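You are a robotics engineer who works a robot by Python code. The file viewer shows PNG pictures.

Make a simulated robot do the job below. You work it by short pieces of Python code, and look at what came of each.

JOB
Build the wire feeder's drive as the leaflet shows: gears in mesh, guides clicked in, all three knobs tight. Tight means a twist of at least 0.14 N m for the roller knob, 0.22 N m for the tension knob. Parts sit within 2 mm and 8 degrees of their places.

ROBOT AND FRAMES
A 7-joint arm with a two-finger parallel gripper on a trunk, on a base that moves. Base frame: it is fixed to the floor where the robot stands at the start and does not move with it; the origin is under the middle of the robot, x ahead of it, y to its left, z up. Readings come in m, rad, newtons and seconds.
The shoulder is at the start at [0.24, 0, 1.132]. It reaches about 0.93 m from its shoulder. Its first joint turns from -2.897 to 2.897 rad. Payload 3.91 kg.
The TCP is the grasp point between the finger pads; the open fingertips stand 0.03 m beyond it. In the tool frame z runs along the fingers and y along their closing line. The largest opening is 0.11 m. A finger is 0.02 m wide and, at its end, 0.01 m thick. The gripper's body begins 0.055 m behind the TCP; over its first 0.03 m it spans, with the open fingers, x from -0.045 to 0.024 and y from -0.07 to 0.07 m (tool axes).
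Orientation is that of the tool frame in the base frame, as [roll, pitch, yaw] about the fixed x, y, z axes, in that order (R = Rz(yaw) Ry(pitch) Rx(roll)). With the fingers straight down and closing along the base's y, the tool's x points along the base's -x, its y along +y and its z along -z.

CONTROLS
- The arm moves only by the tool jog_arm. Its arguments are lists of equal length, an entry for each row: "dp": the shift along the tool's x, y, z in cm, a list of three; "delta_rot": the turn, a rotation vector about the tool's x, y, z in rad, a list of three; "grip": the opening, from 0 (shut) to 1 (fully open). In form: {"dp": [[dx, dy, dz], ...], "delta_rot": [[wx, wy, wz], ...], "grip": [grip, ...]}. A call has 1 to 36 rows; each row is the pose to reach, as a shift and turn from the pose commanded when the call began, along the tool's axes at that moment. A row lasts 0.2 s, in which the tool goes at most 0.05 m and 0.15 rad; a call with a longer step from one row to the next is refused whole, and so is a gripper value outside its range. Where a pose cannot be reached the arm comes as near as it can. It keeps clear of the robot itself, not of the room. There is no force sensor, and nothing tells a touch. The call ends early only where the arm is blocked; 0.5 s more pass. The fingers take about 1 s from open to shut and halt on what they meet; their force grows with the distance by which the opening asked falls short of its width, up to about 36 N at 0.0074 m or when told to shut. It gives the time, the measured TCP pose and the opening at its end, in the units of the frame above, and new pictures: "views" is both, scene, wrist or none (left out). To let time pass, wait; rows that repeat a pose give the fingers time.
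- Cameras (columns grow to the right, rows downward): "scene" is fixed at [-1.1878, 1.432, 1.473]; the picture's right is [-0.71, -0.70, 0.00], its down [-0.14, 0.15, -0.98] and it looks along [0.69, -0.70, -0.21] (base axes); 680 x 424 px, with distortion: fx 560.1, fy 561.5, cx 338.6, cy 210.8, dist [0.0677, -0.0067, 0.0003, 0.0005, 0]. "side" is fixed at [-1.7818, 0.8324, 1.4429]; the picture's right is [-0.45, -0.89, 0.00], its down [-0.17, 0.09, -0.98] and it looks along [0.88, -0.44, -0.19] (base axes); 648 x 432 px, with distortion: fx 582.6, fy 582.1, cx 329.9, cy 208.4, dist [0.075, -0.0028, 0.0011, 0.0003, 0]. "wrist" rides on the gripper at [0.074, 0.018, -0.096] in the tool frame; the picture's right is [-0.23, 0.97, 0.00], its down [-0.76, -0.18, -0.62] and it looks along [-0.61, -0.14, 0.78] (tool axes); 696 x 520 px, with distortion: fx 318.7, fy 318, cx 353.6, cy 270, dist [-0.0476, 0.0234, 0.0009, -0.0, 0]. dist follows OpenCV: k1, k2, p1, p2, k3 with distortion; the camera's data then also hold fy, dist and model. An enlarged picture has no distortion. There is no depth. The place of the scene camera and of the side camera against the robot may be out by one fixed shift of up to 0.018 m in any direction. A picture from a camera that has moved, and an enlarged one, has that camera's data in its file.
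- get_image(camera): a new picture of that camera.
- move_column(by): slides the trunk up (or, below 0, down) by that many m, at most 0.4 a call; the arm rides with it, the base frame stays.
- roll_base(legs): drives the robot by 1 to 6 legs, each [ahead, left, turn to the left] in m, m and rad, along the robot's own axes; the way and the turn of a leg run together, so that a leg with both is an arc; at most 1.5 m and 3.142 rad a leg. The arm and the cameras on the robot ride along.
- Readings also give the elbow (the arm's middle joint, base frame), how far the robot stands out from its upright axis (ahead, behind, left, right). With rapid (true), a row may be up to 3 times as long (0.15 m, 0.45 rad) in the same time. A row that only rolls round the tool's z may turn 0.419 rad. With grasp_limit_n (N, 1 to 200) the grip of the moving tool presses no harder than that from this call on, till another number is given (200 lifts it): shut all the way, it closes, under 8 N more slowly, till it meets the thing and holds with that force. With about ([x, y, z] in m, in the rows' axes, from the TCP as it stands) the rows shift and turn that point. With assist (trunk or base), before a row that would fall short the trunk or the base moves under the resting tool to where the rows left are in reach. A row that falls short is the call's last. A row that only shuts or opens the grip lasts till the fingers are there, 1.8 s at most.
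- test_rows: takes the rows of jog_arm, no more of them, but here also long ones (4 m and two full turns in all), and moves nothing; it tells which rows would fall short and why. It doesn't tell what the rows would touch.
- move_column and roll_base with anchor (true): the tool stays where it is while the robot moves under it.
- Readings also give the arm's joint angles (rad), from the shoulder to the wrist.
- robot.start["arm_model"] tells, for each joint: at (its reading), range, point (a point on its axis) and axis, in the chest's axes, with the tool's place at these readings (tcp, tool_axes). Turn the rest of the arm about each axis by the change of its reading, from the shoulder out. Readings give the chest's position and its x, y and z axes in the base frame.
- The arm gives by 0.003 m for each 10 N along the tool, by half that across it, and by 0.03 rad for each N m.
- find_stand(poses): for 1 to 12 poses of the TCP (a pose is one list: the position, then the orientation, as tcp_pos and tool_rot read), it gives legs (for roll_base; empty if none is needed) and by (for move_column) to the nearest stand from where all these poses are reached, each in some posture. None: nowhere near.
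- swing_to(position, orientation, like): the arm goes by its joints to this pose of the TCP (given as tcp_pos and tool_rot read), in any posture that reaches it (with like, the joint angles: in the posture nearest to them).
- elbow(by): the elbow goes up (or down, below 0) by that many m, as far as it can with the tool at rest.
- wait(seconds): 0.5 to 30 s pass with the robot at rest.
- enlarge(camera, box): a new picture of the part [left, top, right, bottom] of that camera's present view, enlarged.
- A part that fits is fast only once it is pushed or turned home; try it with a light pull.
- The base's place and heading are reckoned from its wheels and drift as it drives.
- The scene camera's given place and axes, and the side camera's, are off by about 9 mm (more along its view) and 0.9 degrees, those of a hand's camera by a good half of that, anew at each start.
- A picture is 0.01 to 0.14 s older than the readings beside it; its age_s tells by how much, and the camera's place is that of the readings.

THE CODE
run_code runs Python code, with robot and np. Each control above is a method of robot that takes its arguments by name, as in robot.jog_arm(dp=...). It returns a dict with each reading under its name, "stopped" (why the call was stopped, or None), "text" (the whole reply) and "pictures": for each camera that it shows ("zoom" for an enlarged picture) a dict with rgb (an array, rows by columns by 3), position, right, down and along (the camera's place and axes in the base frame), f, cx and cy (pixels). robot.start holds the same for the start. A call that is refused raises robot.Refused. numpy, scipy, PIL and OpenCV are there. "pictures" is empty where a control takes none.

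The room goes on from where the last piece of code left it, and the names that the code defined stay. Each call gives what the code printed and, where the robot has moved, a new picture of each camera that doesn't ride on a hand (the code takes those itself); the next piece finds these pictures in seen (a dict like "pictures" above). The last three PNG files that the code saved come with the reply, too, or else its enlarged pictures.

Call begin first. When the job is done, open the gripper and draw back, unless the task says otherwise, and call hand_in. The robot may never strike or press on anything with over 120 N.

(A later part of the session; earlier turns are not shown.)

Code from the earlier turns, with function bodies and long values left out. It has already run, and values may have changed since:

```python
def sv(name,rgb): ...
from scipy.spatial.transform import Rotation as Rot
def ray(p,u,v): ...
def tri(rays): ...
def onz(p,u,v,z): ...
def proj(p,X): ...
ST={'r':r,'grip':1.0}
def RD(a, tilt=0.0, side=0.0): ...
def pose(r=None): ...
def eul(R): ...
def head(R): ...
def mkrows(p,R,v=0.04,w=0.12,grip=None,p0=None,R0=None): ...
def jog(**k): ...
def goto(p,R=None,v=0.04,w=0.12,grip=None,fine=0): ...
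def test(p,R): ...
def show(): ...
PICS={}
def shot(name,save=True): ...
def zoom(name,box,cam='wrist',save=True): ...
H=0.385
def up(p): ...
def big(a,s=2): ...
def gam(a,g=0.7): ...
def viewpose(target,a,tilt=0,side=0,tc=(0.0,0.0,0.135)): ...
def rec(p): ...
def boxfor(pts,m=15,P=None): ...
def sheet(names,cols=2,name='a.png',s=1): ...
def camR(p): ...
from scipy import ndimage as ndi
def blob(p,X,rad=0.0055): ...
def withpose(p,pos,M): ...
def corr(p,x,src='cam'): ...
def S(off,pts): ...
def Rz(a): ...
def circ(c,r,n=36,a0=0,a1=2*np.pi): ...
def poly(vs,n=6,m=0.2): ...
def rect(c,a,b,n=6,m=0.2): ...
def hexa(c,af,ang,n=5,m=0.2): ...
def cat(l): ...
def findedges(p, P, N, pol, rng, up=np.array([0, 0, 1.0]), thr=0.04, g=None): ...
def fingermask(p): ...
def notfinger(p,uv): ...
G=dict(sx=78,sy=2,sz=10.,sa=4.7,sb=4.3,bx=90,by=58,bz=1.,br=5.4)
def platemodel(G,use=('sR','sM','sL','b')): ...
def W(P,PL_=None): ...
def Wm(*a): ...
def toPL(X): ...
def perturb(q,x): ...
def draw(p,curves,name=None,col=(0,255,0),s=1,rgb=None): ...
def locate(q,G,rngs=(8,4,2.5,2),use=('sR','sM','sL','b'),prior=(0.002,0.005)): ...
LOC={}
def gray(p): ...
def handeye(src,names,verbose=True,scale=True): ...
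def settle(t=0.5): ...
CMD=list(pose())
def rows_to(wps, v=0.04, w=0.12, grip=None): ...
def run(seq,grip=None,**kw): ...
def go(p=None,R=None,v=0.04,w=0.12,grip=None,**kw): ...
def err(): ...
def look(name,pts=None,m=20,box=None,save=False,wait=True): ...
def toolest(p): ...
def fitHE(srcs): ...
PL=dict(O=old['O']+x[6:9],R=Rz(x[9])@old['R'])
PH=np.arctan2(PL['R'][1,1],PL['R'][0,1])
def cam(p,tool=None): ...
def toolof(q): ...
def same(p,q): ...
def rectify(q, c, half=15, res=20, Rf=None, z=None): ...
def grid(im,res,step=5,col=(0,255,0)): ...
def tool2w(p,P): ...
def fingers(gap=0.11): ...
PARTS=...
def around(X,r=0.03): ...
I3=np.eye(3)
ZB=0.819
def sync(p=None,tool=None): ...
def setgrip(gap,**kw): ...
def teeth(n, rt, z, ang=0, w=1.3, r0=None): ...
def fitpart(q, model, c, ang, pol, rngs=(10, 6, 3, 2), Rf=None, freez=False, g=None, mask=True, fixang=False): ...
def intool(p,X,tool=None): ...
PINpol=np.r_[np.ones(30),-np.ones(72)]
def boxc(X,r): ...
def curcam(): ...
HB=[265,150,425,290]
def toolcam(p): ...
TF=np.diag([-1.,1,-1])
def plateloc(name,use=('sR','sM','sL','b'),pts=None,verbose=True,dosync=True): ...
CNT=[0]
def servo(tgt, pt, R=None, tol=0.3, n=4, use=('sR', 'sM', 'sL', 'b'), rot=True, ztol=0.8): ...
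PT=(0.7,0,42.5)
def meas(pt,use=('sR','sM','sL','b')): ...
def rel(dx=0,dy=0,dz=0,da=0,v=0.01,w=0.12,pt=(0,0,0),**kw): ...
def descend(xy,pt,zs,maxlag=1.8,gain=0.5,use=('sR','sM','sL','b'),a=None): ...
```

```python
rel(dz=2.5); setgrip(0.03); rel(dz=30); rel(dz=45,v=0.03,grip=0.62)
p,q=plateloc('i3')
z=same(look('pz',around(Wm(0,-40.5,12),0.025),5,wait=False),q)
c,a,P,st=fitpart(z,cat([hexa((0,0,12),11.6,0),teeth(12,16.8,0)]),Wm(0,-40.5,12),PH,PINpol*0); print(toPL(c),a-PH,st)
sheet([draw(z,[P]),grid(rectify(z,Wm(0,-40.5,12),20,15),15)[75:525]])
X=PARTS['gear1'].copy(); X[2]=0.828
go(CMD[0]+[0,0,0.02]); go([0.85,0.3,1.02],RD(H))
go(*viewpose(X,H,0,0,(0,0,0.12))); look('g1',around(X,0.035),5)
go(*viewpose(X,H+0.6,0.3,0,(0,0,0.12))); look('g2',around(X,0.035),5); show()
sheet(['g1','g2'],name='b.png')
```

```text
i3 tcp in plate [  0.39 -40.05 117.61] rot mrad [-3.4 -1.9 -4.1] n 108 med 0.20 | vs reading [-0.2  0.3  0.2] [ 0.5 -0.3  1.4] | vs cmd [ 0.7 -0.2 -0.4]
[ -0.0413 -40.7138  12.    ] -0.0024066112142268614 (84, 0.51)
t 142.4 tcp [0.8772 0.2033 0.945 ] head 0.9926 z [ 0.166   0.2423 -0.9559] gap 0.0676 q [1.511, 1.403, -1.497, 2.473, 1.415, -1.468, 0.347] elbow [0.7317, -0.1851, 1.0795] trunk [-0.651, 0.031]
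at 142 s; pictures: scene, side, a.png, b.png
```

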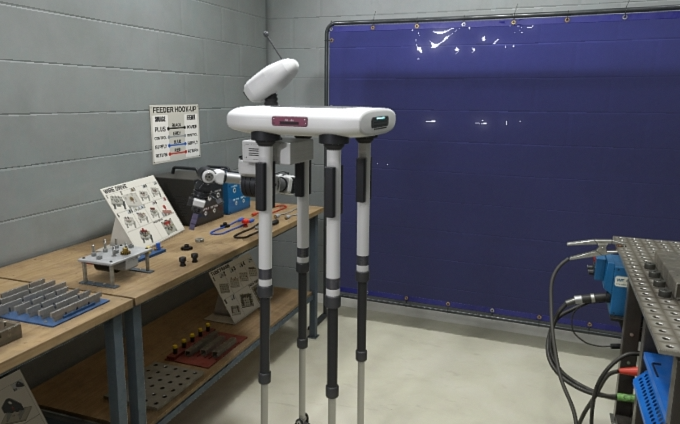

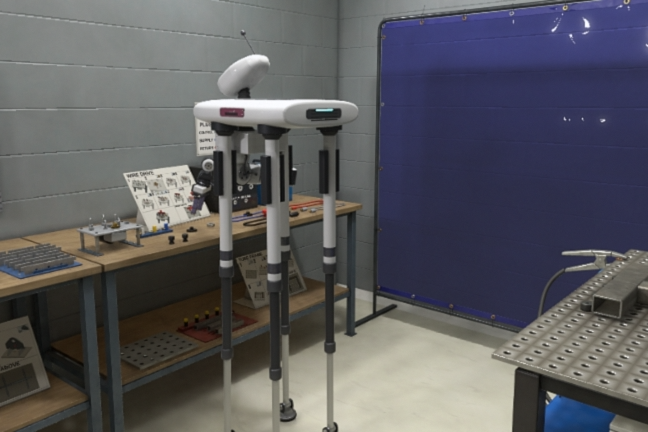

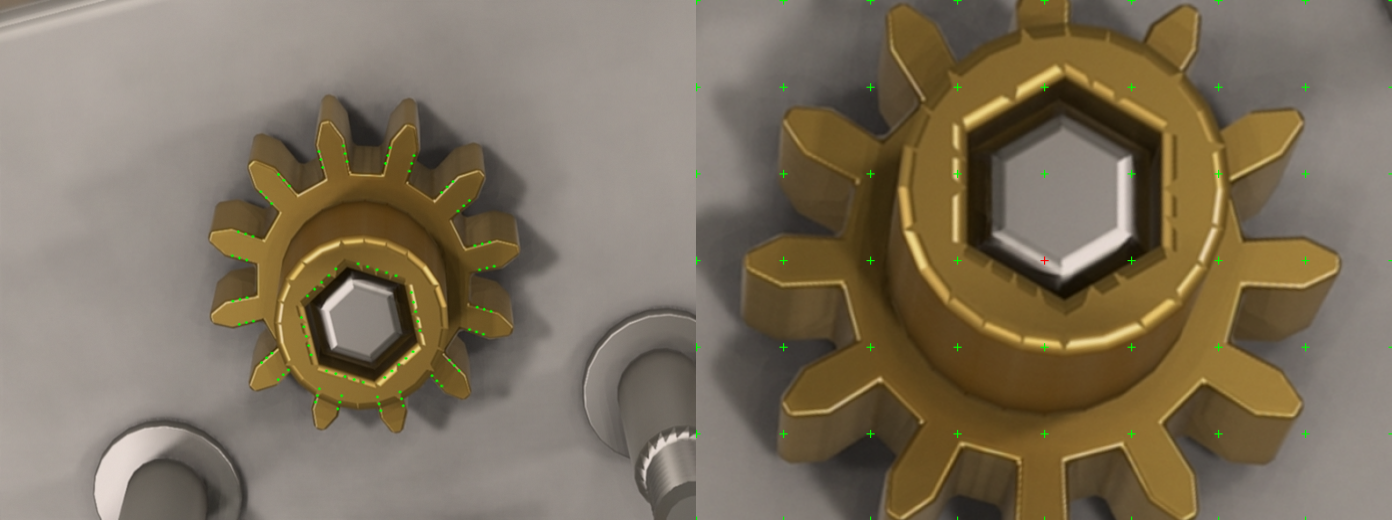

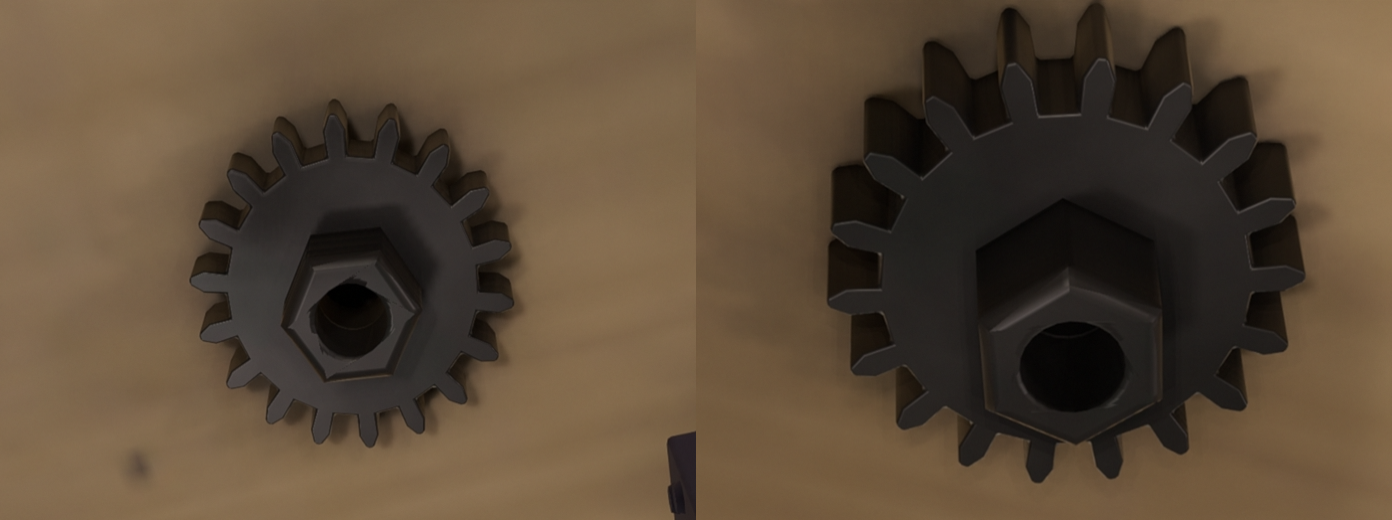

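```python
q1=cam(PICS['g1']);q2=cam(PICS['g2'])
print('bore',tri([ray(q1,350,320),ray(q2,1073-696,366)]))
GEAR=teeth(18,24.5,0)
for q,uv in ((q1,(353,287)),(q2,(1066-696,290))):
    X=onz(q,*uv,0.828); print(X)
X=onz(q1,353,287,0.828)
sv('a.png',gam(np.vstack([np.hstack([grid(rectify(q,[X[0],X[1],z],28,11,I3),11) for q in(q1,q2)]) for z in (0.828,0.840)]),0.55))
```

```text
bore (array([0.8961, 0.23  , 0.8436]), [0.0006469756946171319, 0.0006469756946174237])
[0.897  0.2301 0.828 ]
[0.897  0.2317 0.828 ]
at 142 s; pictures: a.png
```

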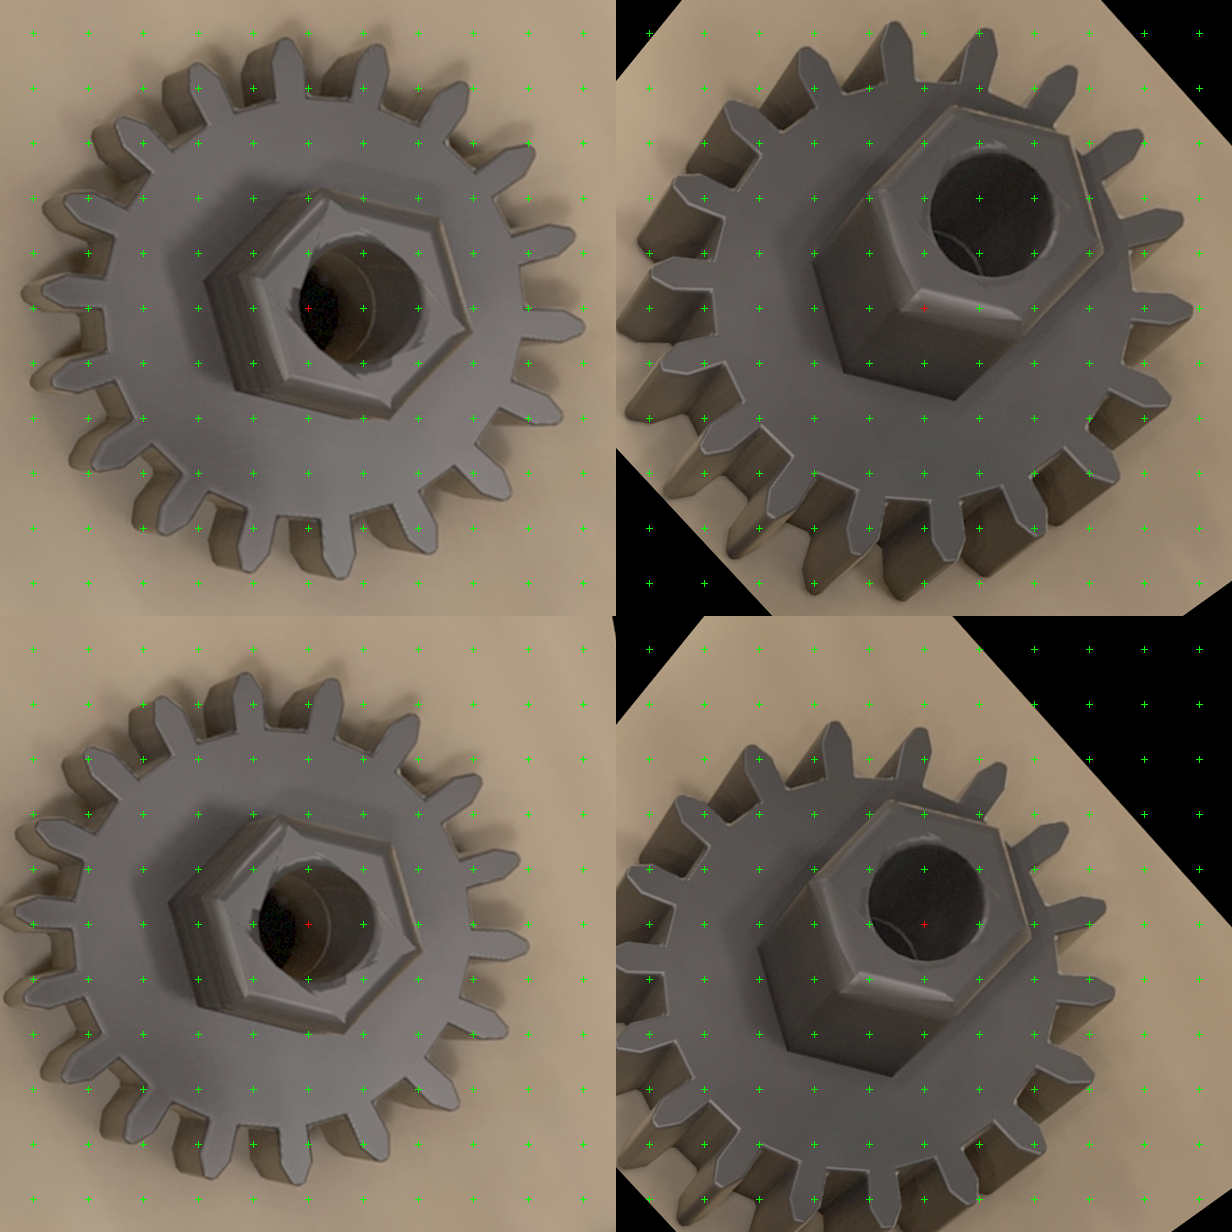

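```python
def gearmodel(h=12):
    P,N=teeth(18,24.6,0,np.radians(10),1.35)
    return cat([(P,N),circ((0,0,h),5.5,30)])
GEAR=gearmodel()
def loggray(p): return ndi.gaussian_filter(np.log(p['rgb'].astype(float).mean(2)+10),1.0)*0.5
X=np.array([0.8975,0.2301,0.8285]); A_=np.radians(46)
c,a,P,st=fitpart(q1,GEAR,X,A_,0,rngs=(6,4,3),g=loggray(q1),mask=False); print(c,np.degrees(a),st); im1=draw(q1,[P])
sync(PICS['g2']); X=c;A_=a
go(X+[0,0,0.08],RD(A_),grip=0.42); go(X+[0,0,0.052],v=0.015)
p=look('g3',around(X,0.028),5); q=cam(p); sync(p)
c,a,P,st=fitpart(q,GEAR,X,A_,0,rngs=(10,6,4,3),g=loggray(q)); print(c,np.degrees(a),st,intool(p,c)); show()
sheet([im1,draw(q,[P],rgb=gam(q['rgb']))])
```

```text
[0.8973 0.2299 0.8285] 45.90843898037137 (126, 0.58)
[0.8979 0.23   0.8285] 45.88091683812223 (121, 0.85) [-0.0744  2.7966 51.2991]
t 144.8 tcp [0.9004 0.2275 0.8799] head 0.7946 z [-0.0026  0.0011 -1.    ] gap 0.0457 q [1.23, 1.422, -1.651, 2.241, 1.408, -1.599, 0.611] elbow [0.8046, -0.1195, 1.0782] trunk [-0.651, 0.031]
at 145 s; pictures: scene, side, a.png
```

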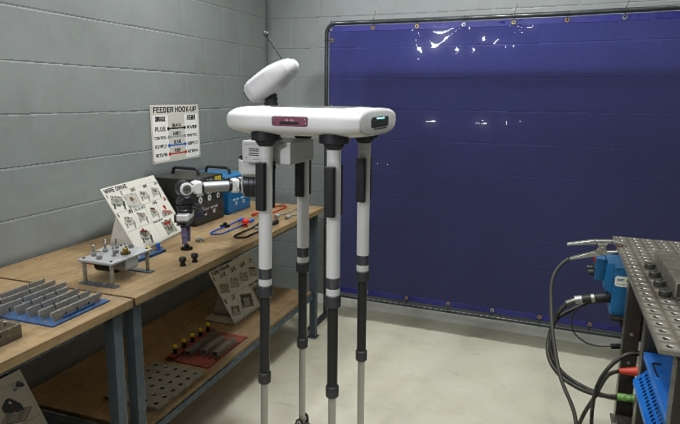

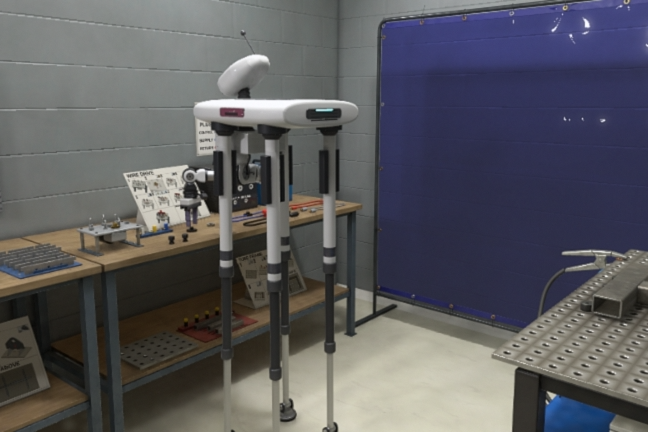

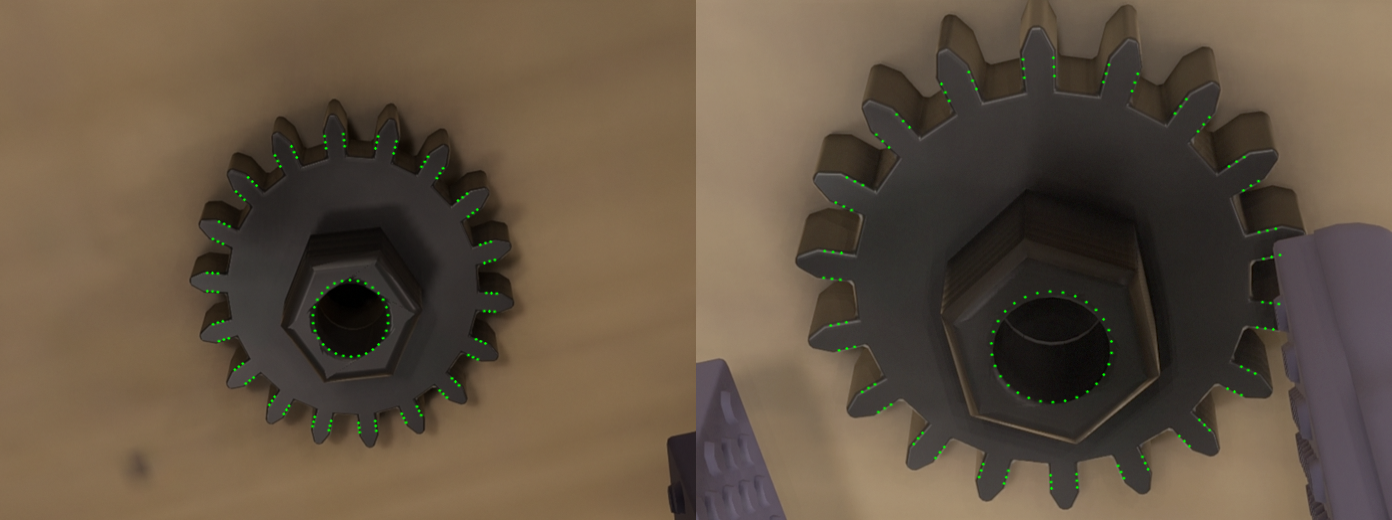

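```python
go(c+[0,0,0.0325],RD(a),v=0.01)
p=look('g4',around(c,0.028),5); q=cam(p); sync(p)
c,a,P,st=fitpart(q,GEAR,c,a,0,rngs=(14,8,4,3),g=loggray(q)); e=intool(p,c); print(c,np.degrees(a),st,e)
if np.linalg.norm(e[:2])>1.0: go(c+[0,0,0.0325],RD(a),v=0.01)
setgrip(0,grasp_limit_n=30); settle(); show()
go(CMD[0]+[0,0,0.03],v=0.01); go(CMD[0]+[0,0,0.09])
HG=[255,125,425,275]
def inhand(name,model,z0,pol=0,box=HG,ang=0,rngs=(12,8,5,3),freez=True,log=True,wait=True):
    p=look(name,box=box,wait=wait); q=toolcam(p)
    c,a,P,st=fitpart(q,model,[0,0,z0/1000],ang,pol,rngs=rngs,Rf=TF,freez=freez,g=loggray(q) if log else None)
    print(name,'in tool',(c*1000).round(2),'angle %.2f'%np.degrees(a),st); return c*1000,a,draw(q,[P],rgb=gam(q['rgb']))
GEAR=gearmodel(12.5)
ch,ah,im=inhand('g5',GEAR,32.5); show()
sheet([im,grid(gam(rectify(toolcam(PICS['g5']),ch/1000,28,11,TF)),11)[78:538]])
```

```text
[0.8973 0.2306 0.8285] 45.79428308575209 (117, 0.93) [-0.4876 -1.043  32.2779]
t 148.7 tcp [0.8969 0.2308 0.8609] head 0.7966 z [ 0.0075  0.0011 -1.    ] gap 0.0177 q [1.23, 1.401, -1.705, 2.241, 1.347, -1.571, 0.618] elbow [0.8051, -0.1207, 1.0727] trunk [-0.651, 0.031]
g5 in tool [-0.69 -0.22 33.51] angle -0.13 (85, 0.71)
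t 151.3 tcp [0.897  0.2322 0.9809] head 0.7956 z [ 0.0075  0.0011 -1.    ] gap 0.0177 q [1.208, 1.529, -1.424, 2.26, 1.623, -1.707, 0.648] elbow [0.8146, -0.1195, 1.1318] trunk [-0.659, 0.024]
at 151 s; pictures: scene, side, a.png
```

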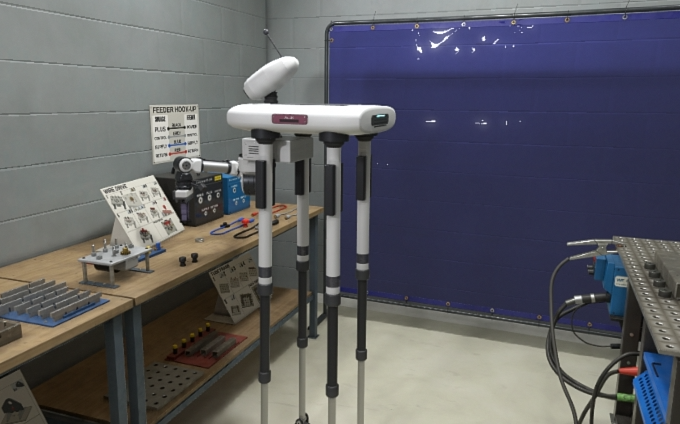

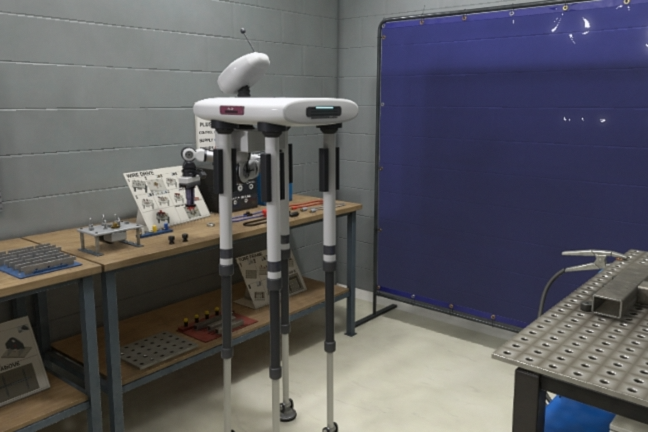

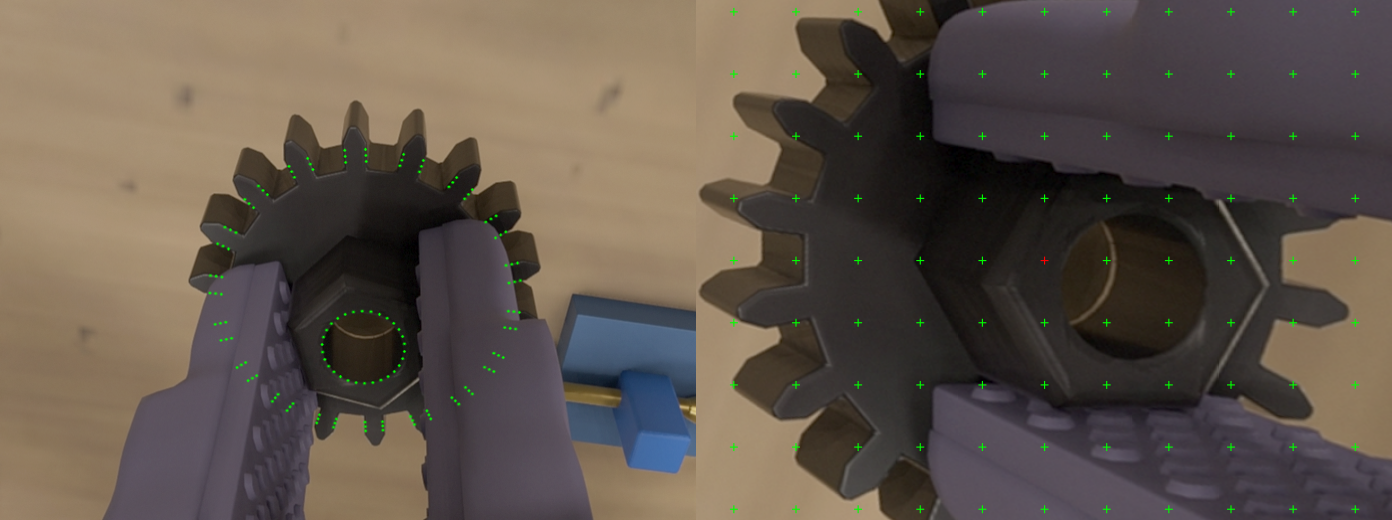

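```python
PT=(-0.5,-0.15,43.2)
RG=RD(PH+np.radians(81.45-90+0.1))
go([0.82,0.42,1.03],RG); go(Wm(30,-18,110),RG)
p,q=plateloc('i4')
go(Wm(30,-18,48)-RG@np.array(PT)/1000,RG,v=0.01)
servo(np.array([30,-18,40.]),PT,RG,tol=0.6,n=3)
sv('a.png',draw(LOC[ST['last']][0],[W(platemodel(G)[0])]))
```

```text
i4 tcp in plate [ 30.01 -16.44 109.94] rot mrad [   0.3    0.  -146.9] n 109 med 0.17 | vs reading [ 0.7 -0.5 -0.1] [ 1.9 -0.8  1.6] | vs cmd [ 0.   1.6 -0.1]
  pt [ 29.6  -19.22  48.28] err [-0.4  -1.22  8.28] rot [0.6 0.9 0.6] n 112
  pt [ 29.62 -17.9   40.34] err [-0.38  0.1   0.34] rot [0.2 0.4 0.6] n 109
at 158 s; pictures: scene, side, a.png
```

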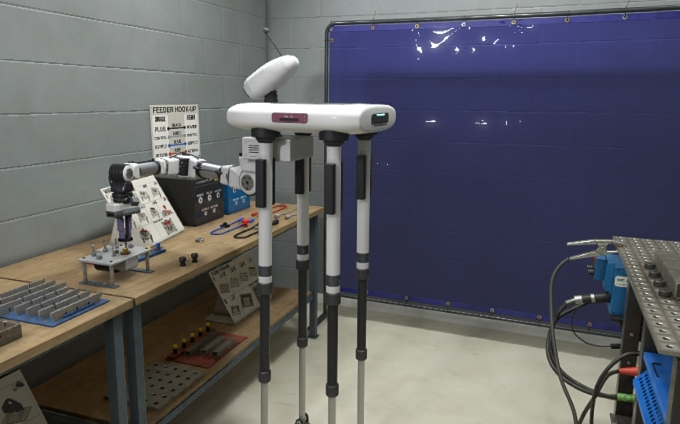

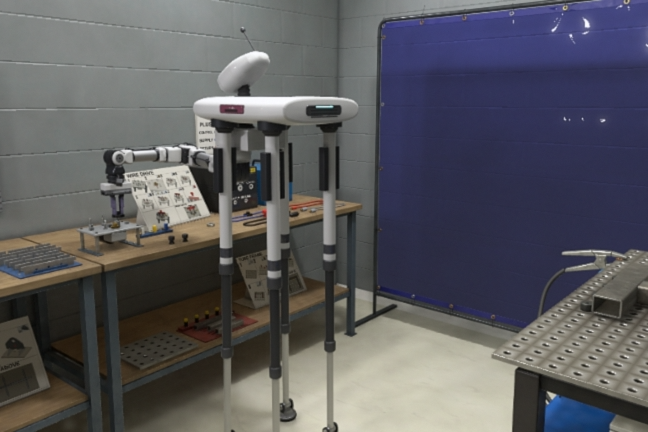

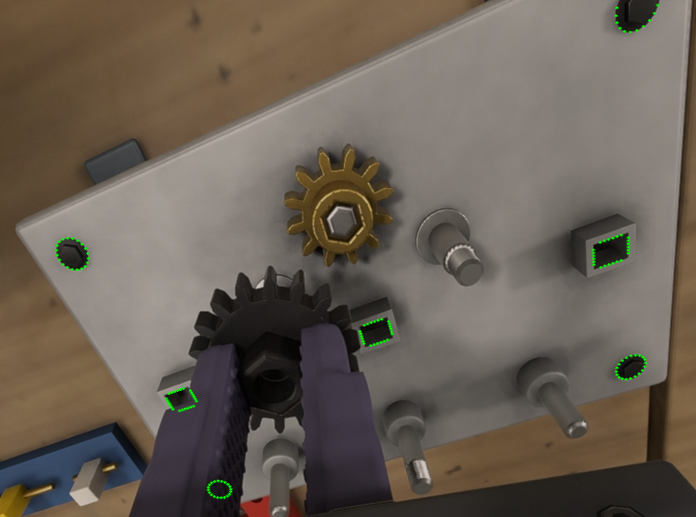

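```python
descend((30,-18),PT,[34,27,22,18,13.5])
z=look('hb',box=[290,115,450,235],wait=False)
sv('a.png',gam(z['rgb']))
```

```text
pt [ 30.34 -17.41  33.61] lag [ 0.53  0.54 -0.39] rot [0.3 0.1 0. ] n 106 rd [-0.5  0.2  0.6] gap 0.0177
  pt [ 30.41 -18.55  27.18] lag [ 0.77 -0.3   0.18] rot [ 1.1 -0.3  0. ] n 99 rd [0.  0.6 0.1] gap 0.0177
  pt [ 30.06 -17.72  22.02] lag [0.63 0.25 0.02] rot [ 1.6 -0.4 -0.3] n 99 rd [-0.3  1.3  0.4] gap 0.0177
  pt [ 30.18 -17.17  17.67] lag [ 0.77  0.94 -0.33] rot [ 3.1 -3.  -0.2] n 102 rd [-0.1  0.2 -0.2] gap 0.0177
  pt [ 30.2  -17.15  13.51] lag [0.89 1.37 0.01] rot [ 2.5 -2.  -0.3] n 98 rd [-0.4  0.6  0.2] gap 0.0177
at 164 s; pictures: scene, side, a.png
```

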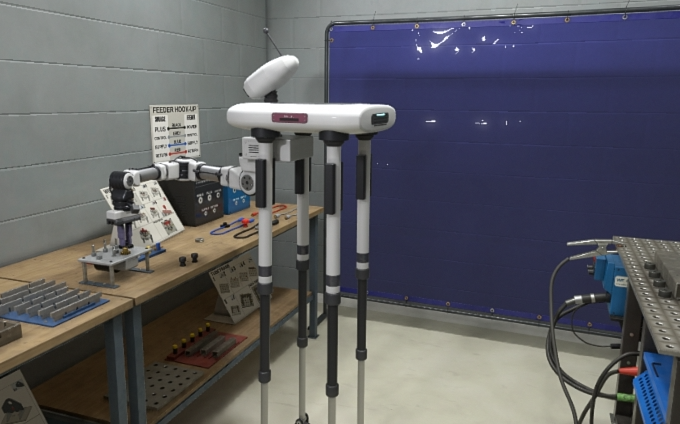

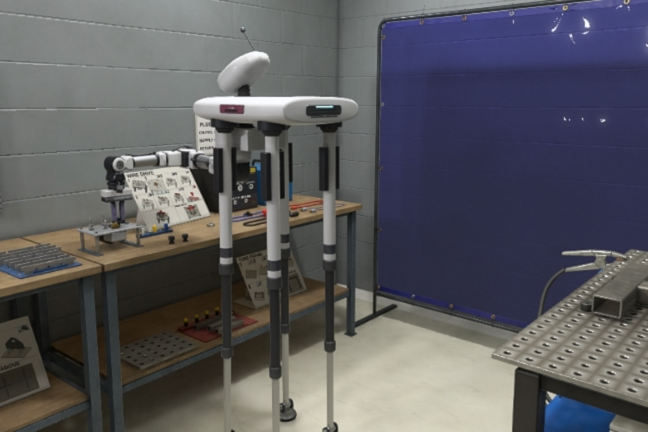

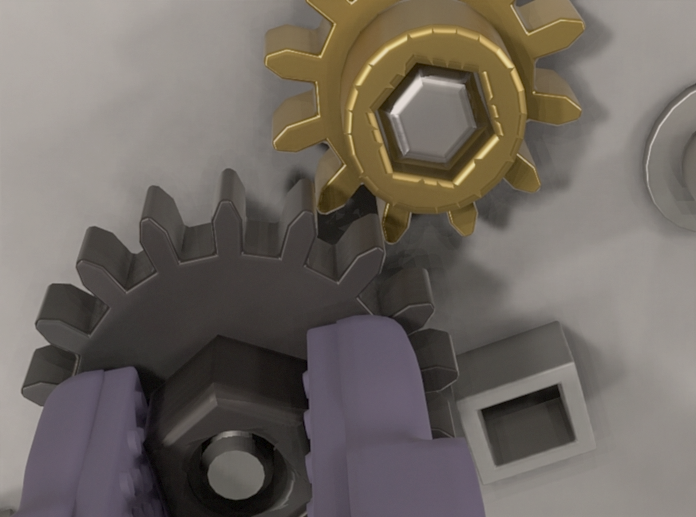

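```python
rel(dy=0.5)
res_=descend((30.1,-17.3),PT,[10,6,2.5,0,-1.5],maxlag=2.2,a=np.array([30.1,-17.3,13.5]))
z=look('hb',box=[290,115,450,235],wait=False)
ch,ah,im=inhand('g6',GEAR,33.5,wait=False)
sheet([gam(z['rgb']),im])
```

```text
pt [ 30.19 -17.1    9.94] lag [ 0.88  0.92 -0.06] rot [ 1.4 -2.1 -0. ] n 98 rd [-0.2  0.6 -0.5] gap 0.0177
  pt [ 30.14 -17.07   6.8 ] lag [0.87 1.06 0.8 ] rot [ 2.8 -3.1 -0.1] n 97 rd [ 0.2 -0.2  0.2] gap 0.0177
  pt [ 30.17 -17.06   3.04] lag [0.92 1.18 0.54] rot [ 3.9 -1.  -0.6] n 98 rd [-0.8  0.2 -0.7] gap 0.0177
  pt [ 30.15 -17.05   0.98] lag [0.93 1.31 0.98] rot [ 4.6 -0.5 -0.4] n 97 rd [-0.3 -0.4  0. ] gap 0.0177
  pt [ 30.12 -17.05   0.39] lag [0.93 1.43 1.89] rot [ 4.  -0.8 -0.8] n 99 rd [-1.   0.3 -0. ] gap 0.0177
g6 in tool [ 1.81  0.53 28.72] angle 0.05 (72, 0.59)
at 170 s; pictures: scene, side, a.png
```

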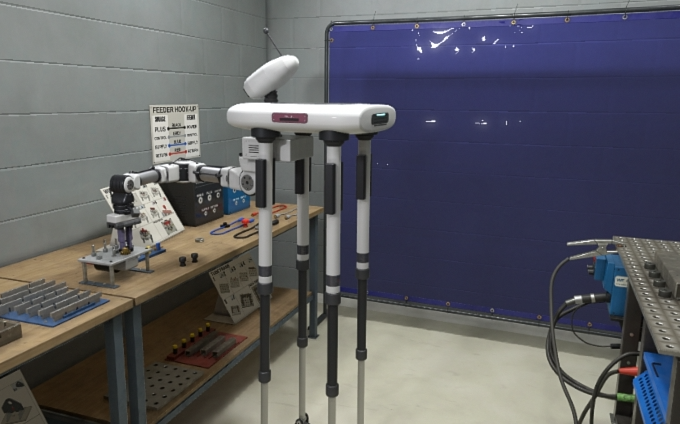

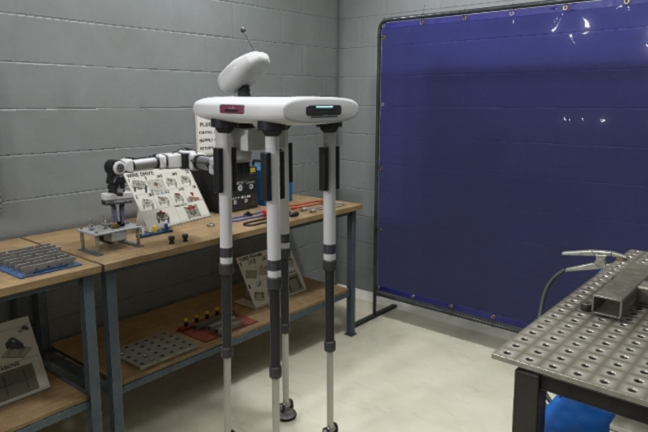

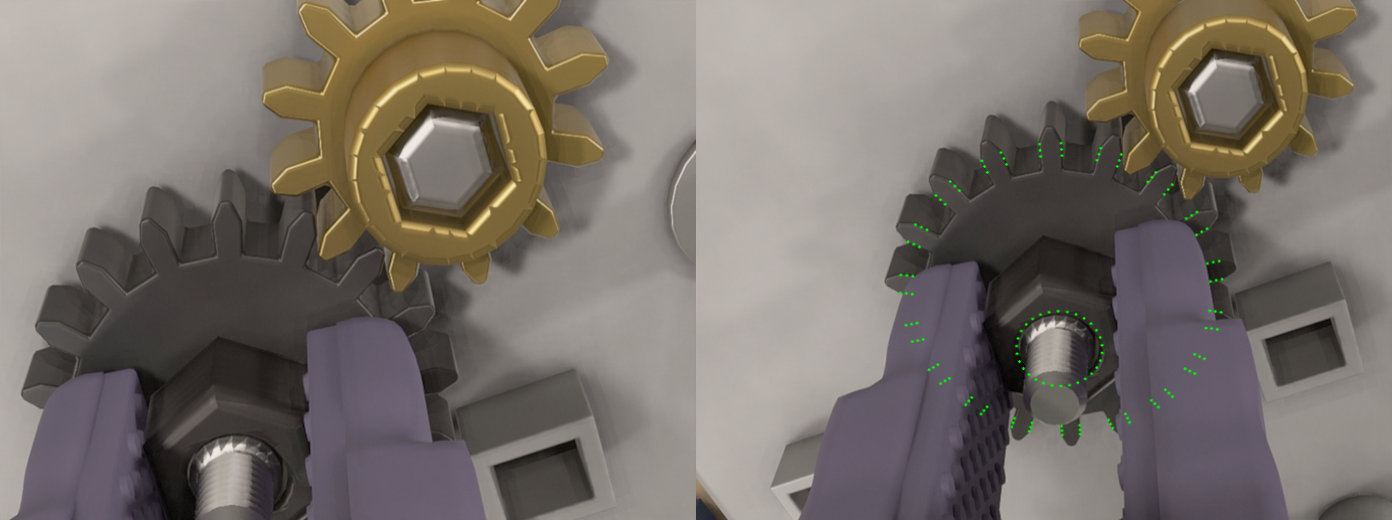

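```python
rel(dz=-1.5); meas(PT)
rel(dy=1.0,dx=0.5,dz=3); setgrip(0.028); rel(dz=30); rel(dz=45,v=0.03,grip=0.62)
p,q=plateloc('i5')
z=same(look('pz',around(Wm(18,-25,12),0.04),5,wait=False),q)
c,a,P,st=fitpart(z,teeth(18,24.6,0,np.radians(10),1.35),Wm(30,-18,12),PH+np.radians(-8.55),0,g=loggray(z),rngs=(6,4,2)); print(toPL(c),np.degrees(a-PH),st)
sheet([draw(z,[P],rgb=gam(z['rgb'])),grid(gam(rectify(z,Wm(30,-18,12),30,10)),10)[75:525]])
```

```text
pt [ 30.12 -17.06   0.4 ] lag [0.92 1.42 3.4 ] rot [ 3.7 -0.6 -0.8] n 98 rd [-1.   0.3 -0. ] gap 0.0177
i5 tcp in plate [ 30.5  -18.34 118.53] rot mrad [   2.    -0.9 -146.8] n 145 med 0.19 | vs reading [ 1.1  0.6 -0.2] [-1.3  0.8  0.9] | vs cmd [ 1.  -0.4  0.3]
[ 29.7623 -17.7552  12.    ] -8.108144837299147 (96, 0.42)
at 175 s; pictures: scene, side, a.png
```

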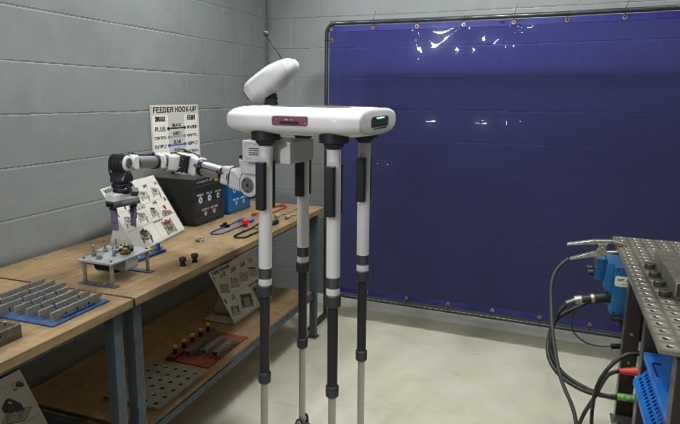

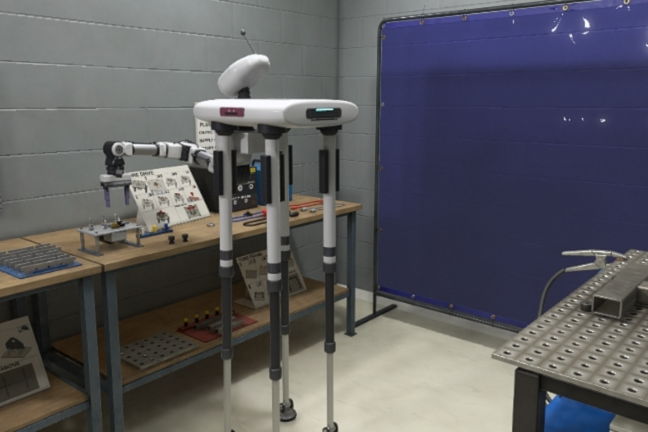

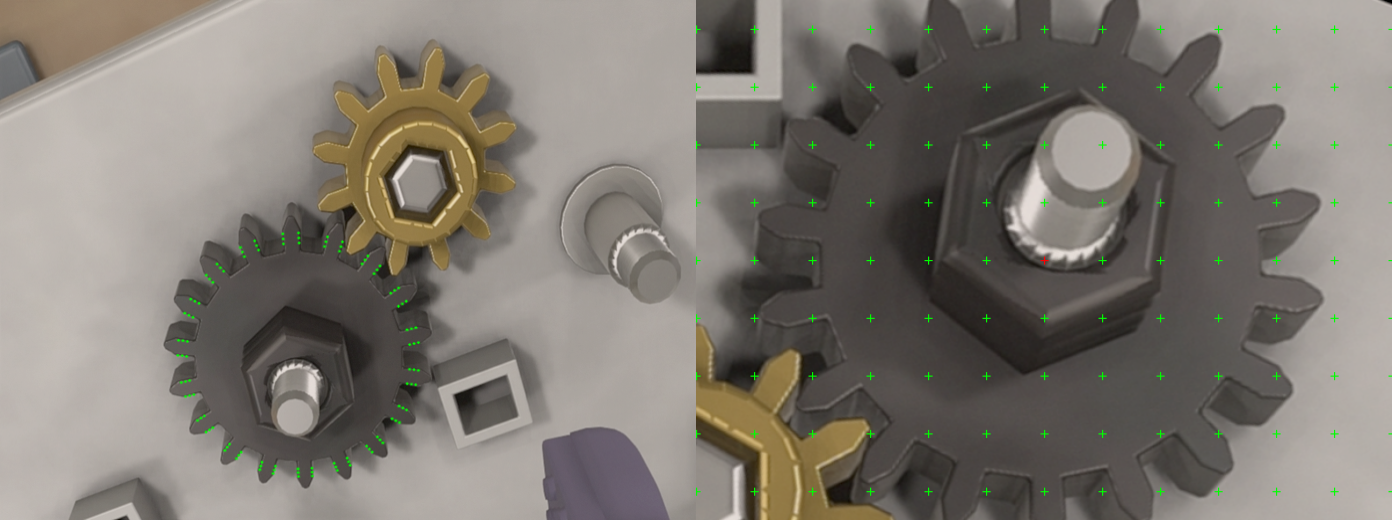

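```python
X=PARTS['gear2'].copy(); X[2]=0.8285
go([0.88,0.3,1.05],RD(H)); go([1.0,-0.05,1.02]); go(*viewpose(X,0.2,0.0,0,(-0.03,0,0.15)))
look('g7',around(X,0.04),5); shot('g7f',False); show()
sheet([gam(PICS['g7']['rgb']),'g7f'])
```

```text
t 181.8 tcp [ 1.1038 -0.1274  0.9773] head 0.2036 z [ 0.0027 -0.0031 -1.    ] gap 0.0674 q [1.459, 1.595, -1.484, 1.307, 1.569, -1.66, 0.037] elbow [0.7477, -0.1779, 1.1489] trunk [-0.652, 0.03]
at 182 s; pictures: scene, side, a.png
```

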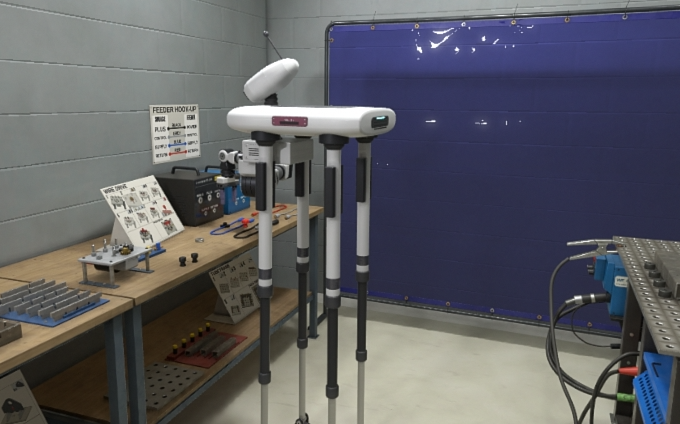

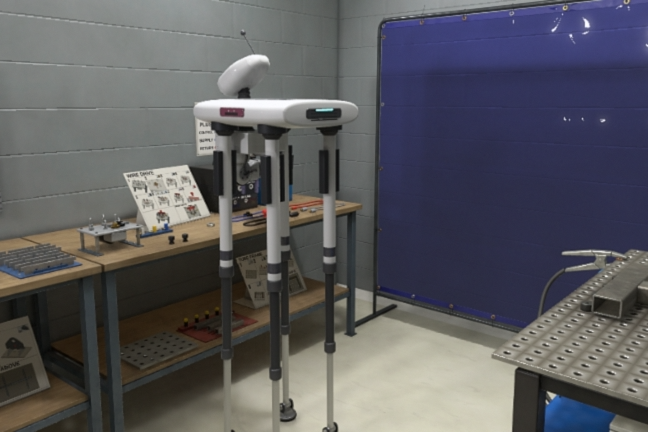

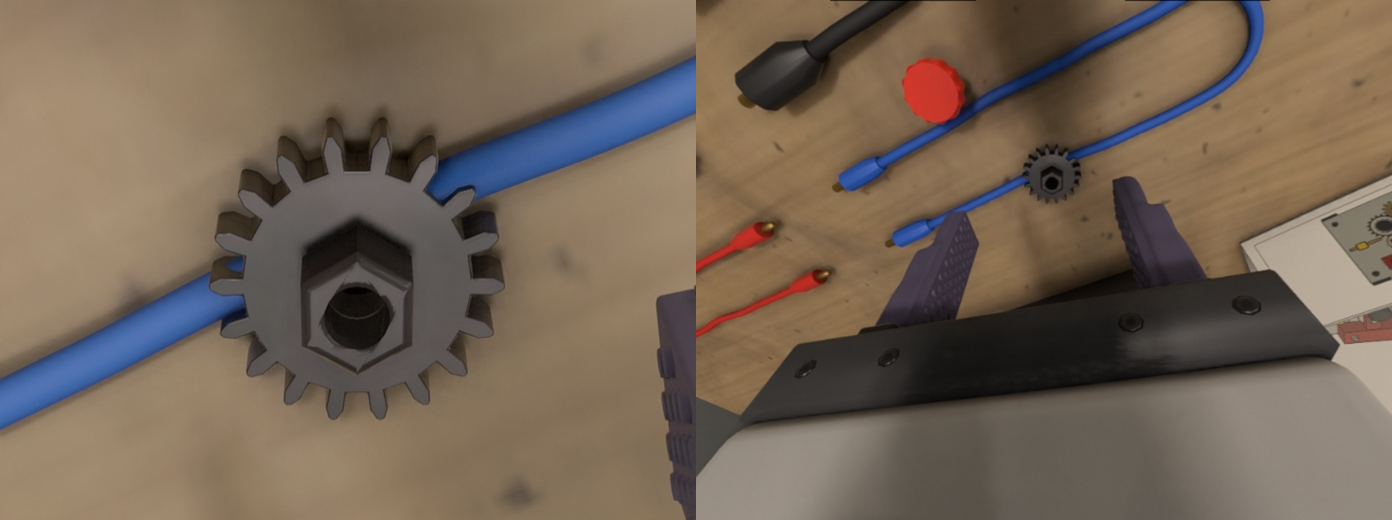

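```python
qf=cam(PICS['g7f']); print('box edge',onz(qf,1020-696,304,ZB),onz(qf,1130-696,268,ZB))
p=PICS['g7']; q=cam(p); sync(p)
X=onz(q,358,279,0.8285); v1=onz(q,357,220,0.8285); A_=np.arctan2(*(X-v1)[[1,0]]); print(X,np.degrees(A_))
c,a,P,st=fitpart(q,GEAR,X,A_,0,rngs=(8,6,4,3),g=loggray(q)); print(c,np.degrees(a),st); im1=draw(q,[P]); X=c;A_=a
print(test(X+[0,0,0.032],RD(A_)))
go(X+[0,0,0.09],RD(A_),grip=0.42,v=0.02); go(X+[0,0,0.055],v=0.012)
p=look('g8',around(X,0.028),5); q=cam(p); sync(p); shot('g8f',False)
c,a,P,st=fitpart(q,GEAR,X,A_,0,rngs=(10,6,4,3),g=loggray(q)); print(c,np.degrees(a),st,intool(p,c)); show()
sheet([im1,draw(q,[P],rgb=gam(q['rgb'])),'g8f'],3,s=0.7)
```

```text
box edge [ 1.2914 -0.1625  0.819 ] [ 1.2399 -0.0429  0.819 ]
[ 1.1343 -0.1235  0.8285] 0.1903338891636321
[ 1.1353 -0.1238  0.8285] -0.8334101329858244 (135, 0.51)
every row is in reach
[ 1.1353 -0.1229  0.8285] -0.6739159920285539 (121, 1.22) [ 0.3636  1.3701 54.918 ]
t 184.6 tcp [ 1.1364 -0.1247  0.8835] head -0.0186 z [-0.004   0.0027 -1.    ] gap 0.0466 q [1.354, 1.443, -1.539, 1.136, 1.447, -1.548, 0.195] elbow [0.7745, -0.1502, 1.0998] trunk [-0.662, 0.021]
at 185 s; pictures: scene, side, a.png
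```

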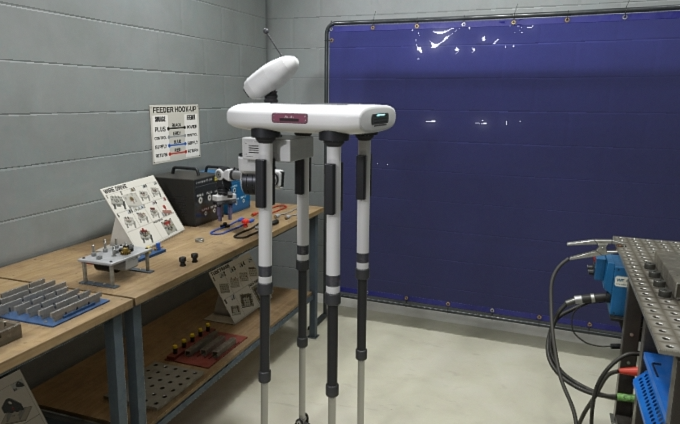

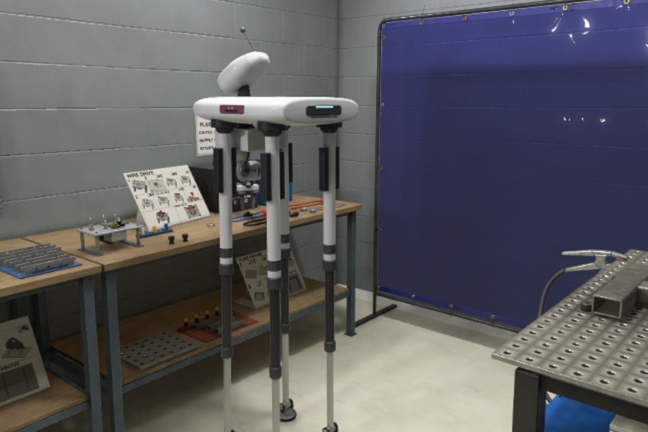

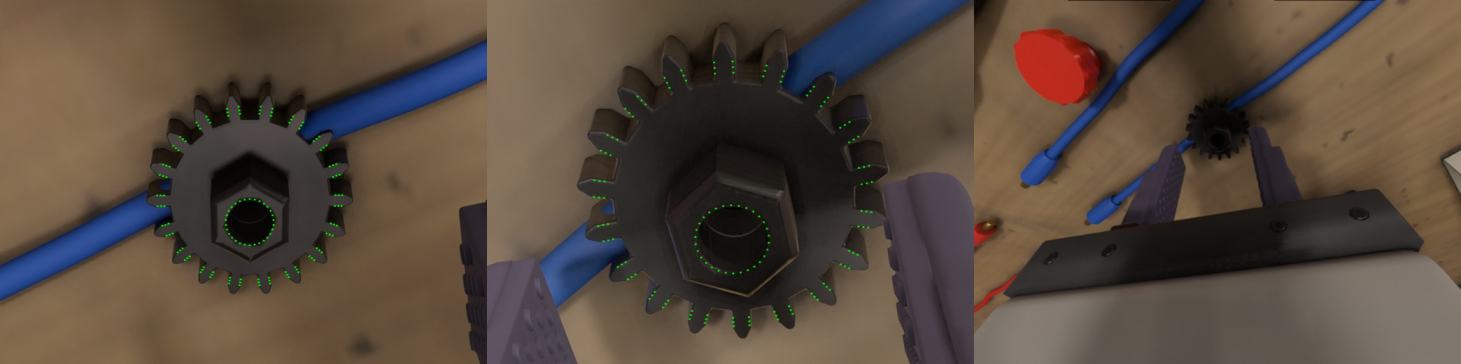

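```python
setgrip(0.03)
go(c+[0,0,0.0325],RD(a),v=0.008)
p=look('g9',around(c,0.028),5); q=cam(p); sync(p)
c,a,P,st=fitpart(q,GEAR,c,a,0,rngs=(14,8,4,3),g=loggray(q)); e=intool(p,c); print(c,np.degrees(a),st,e)
if np.linalg.norm(e[:2])>1.0: go(c+[0,0,0.0325],RD(a),v=0.01)
setgrip(0,grasp_limit_n=30); settle(); show()
go(CMD[0]+[0,0,0.02],v=0.004); settle(); shot('g10f',False); show()
sheet([draw(q,[P],rgb=gam(q['rgb'])),'g10f'])
```

```text
[ 1.1358 -0.1229  0.8285] -0.875466788931748 (73, 0.87) [-1.2446 -0.1819 33.7856]
t 189.5 tcp [ 1.1351 -0.1218  0.8613] head -0.0116 z [-0.0029  0.0046 -1.    ] gap 0.0176 q [1.349, 1.41, -1.55, 1.126, 1.421, -1.524, 0.182] elbow [0.7776, -0.1497, 1.0885] trunk [-0.662, 0.021]
t 191.3 tcp [ 1.1368 -0.1239  0.8806] head -0.0116 z [-0.0029  0.0046 -1.    ] gap 0.0176 q [1.349, 1.442, -1.543, 1.131, 1.447, -1.543, 0.187] elbow [0.7755, -0.1509, 1.1031] trunk [-0.662, 0.021]
at 191 s; pictures: scene, side, a.png
```

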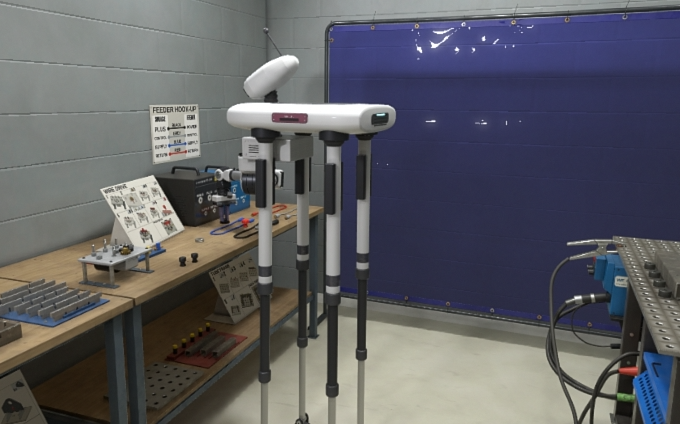

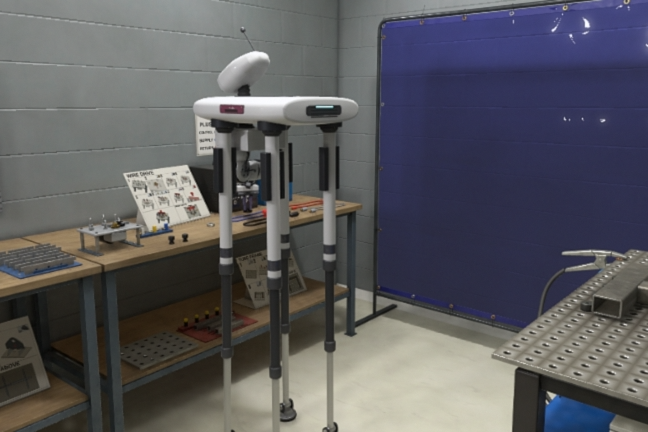

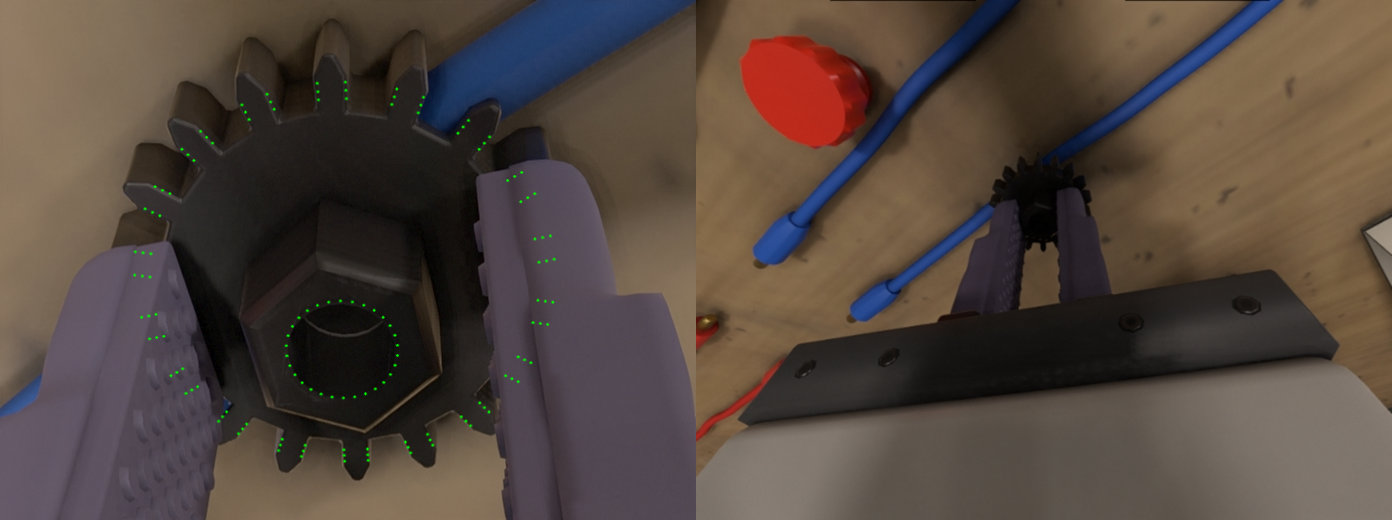

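```python
go(CMD[0]+[0,0,0.10],v=0.03); go([1.0,0.0,1.03],RD(0.2))
GEAR=gearmodel(12)
ch,ah,im=inhand('g11',GEAR,32.1,freez=False)
PT=(ch[0],ch[1]*0.5,42.1)
RG=RD(PH+np.radians(98.55-90-0.1)-ah)
go([0.85,0.35,1.04],RG); go(Wm(-30,-18,112),RG)
p,q=plateloc('i6')
z=same(look('pz',around(Wm(0,-40.5,12),0.025),5,wait=False),q)
c,a,P,st=fitpart(z,cat([hexa((0,0,12),11.6,0),teeth(12,16.8,0)]),Wm(0,-40.5,12),PH,0); print('pinion',toPL(c),np.degrees(a-PH),st)
go(Wm(-30,-18,48)-RG@np.array(PT)/1000,RG,v=0.01)
servo(np.array([-30,-18,40.]),PT,RG,tol=0.6,n=3)
sheet([im,draw(LOC[ST['last']][0],[W(platemodel(G)[0])])])
```

```text
g11 in tool [ 0.6  -0.04 32.1 ] angle 0.18 (89, 1.28)
i6 tcp in plate [-27.23 -18.6  113.54] rot mrad [  1.5   2.2 143.1] n 128 med 0.20 | vs reading [-0.1 -0.2 -0.1] [ 0.8 -1.2  0.4] | vs cmd [ 2.8 -0.6  1.5]
pinion [  0.067  -40.7104  12.    ] -0.18170585280626814 (90, 0.4)
  pt [-30.79 -18.69  48.87] err [-0.79 -0.69  8.87] rot [ 2.2  1.3 -1.3] n 135
  pt [-30.04 -17.09  39.68] err [-0.04  0.91 -0.32] rot [ 2.3  1.2 -1.4] n 136
  pt [-29.7  -18.1   40.44] err [ 0.3  -0.1   0.44] rot [ 2.7  1.2 -1.4] n 134
at 203 s; pictures: scene, side, a.png
```

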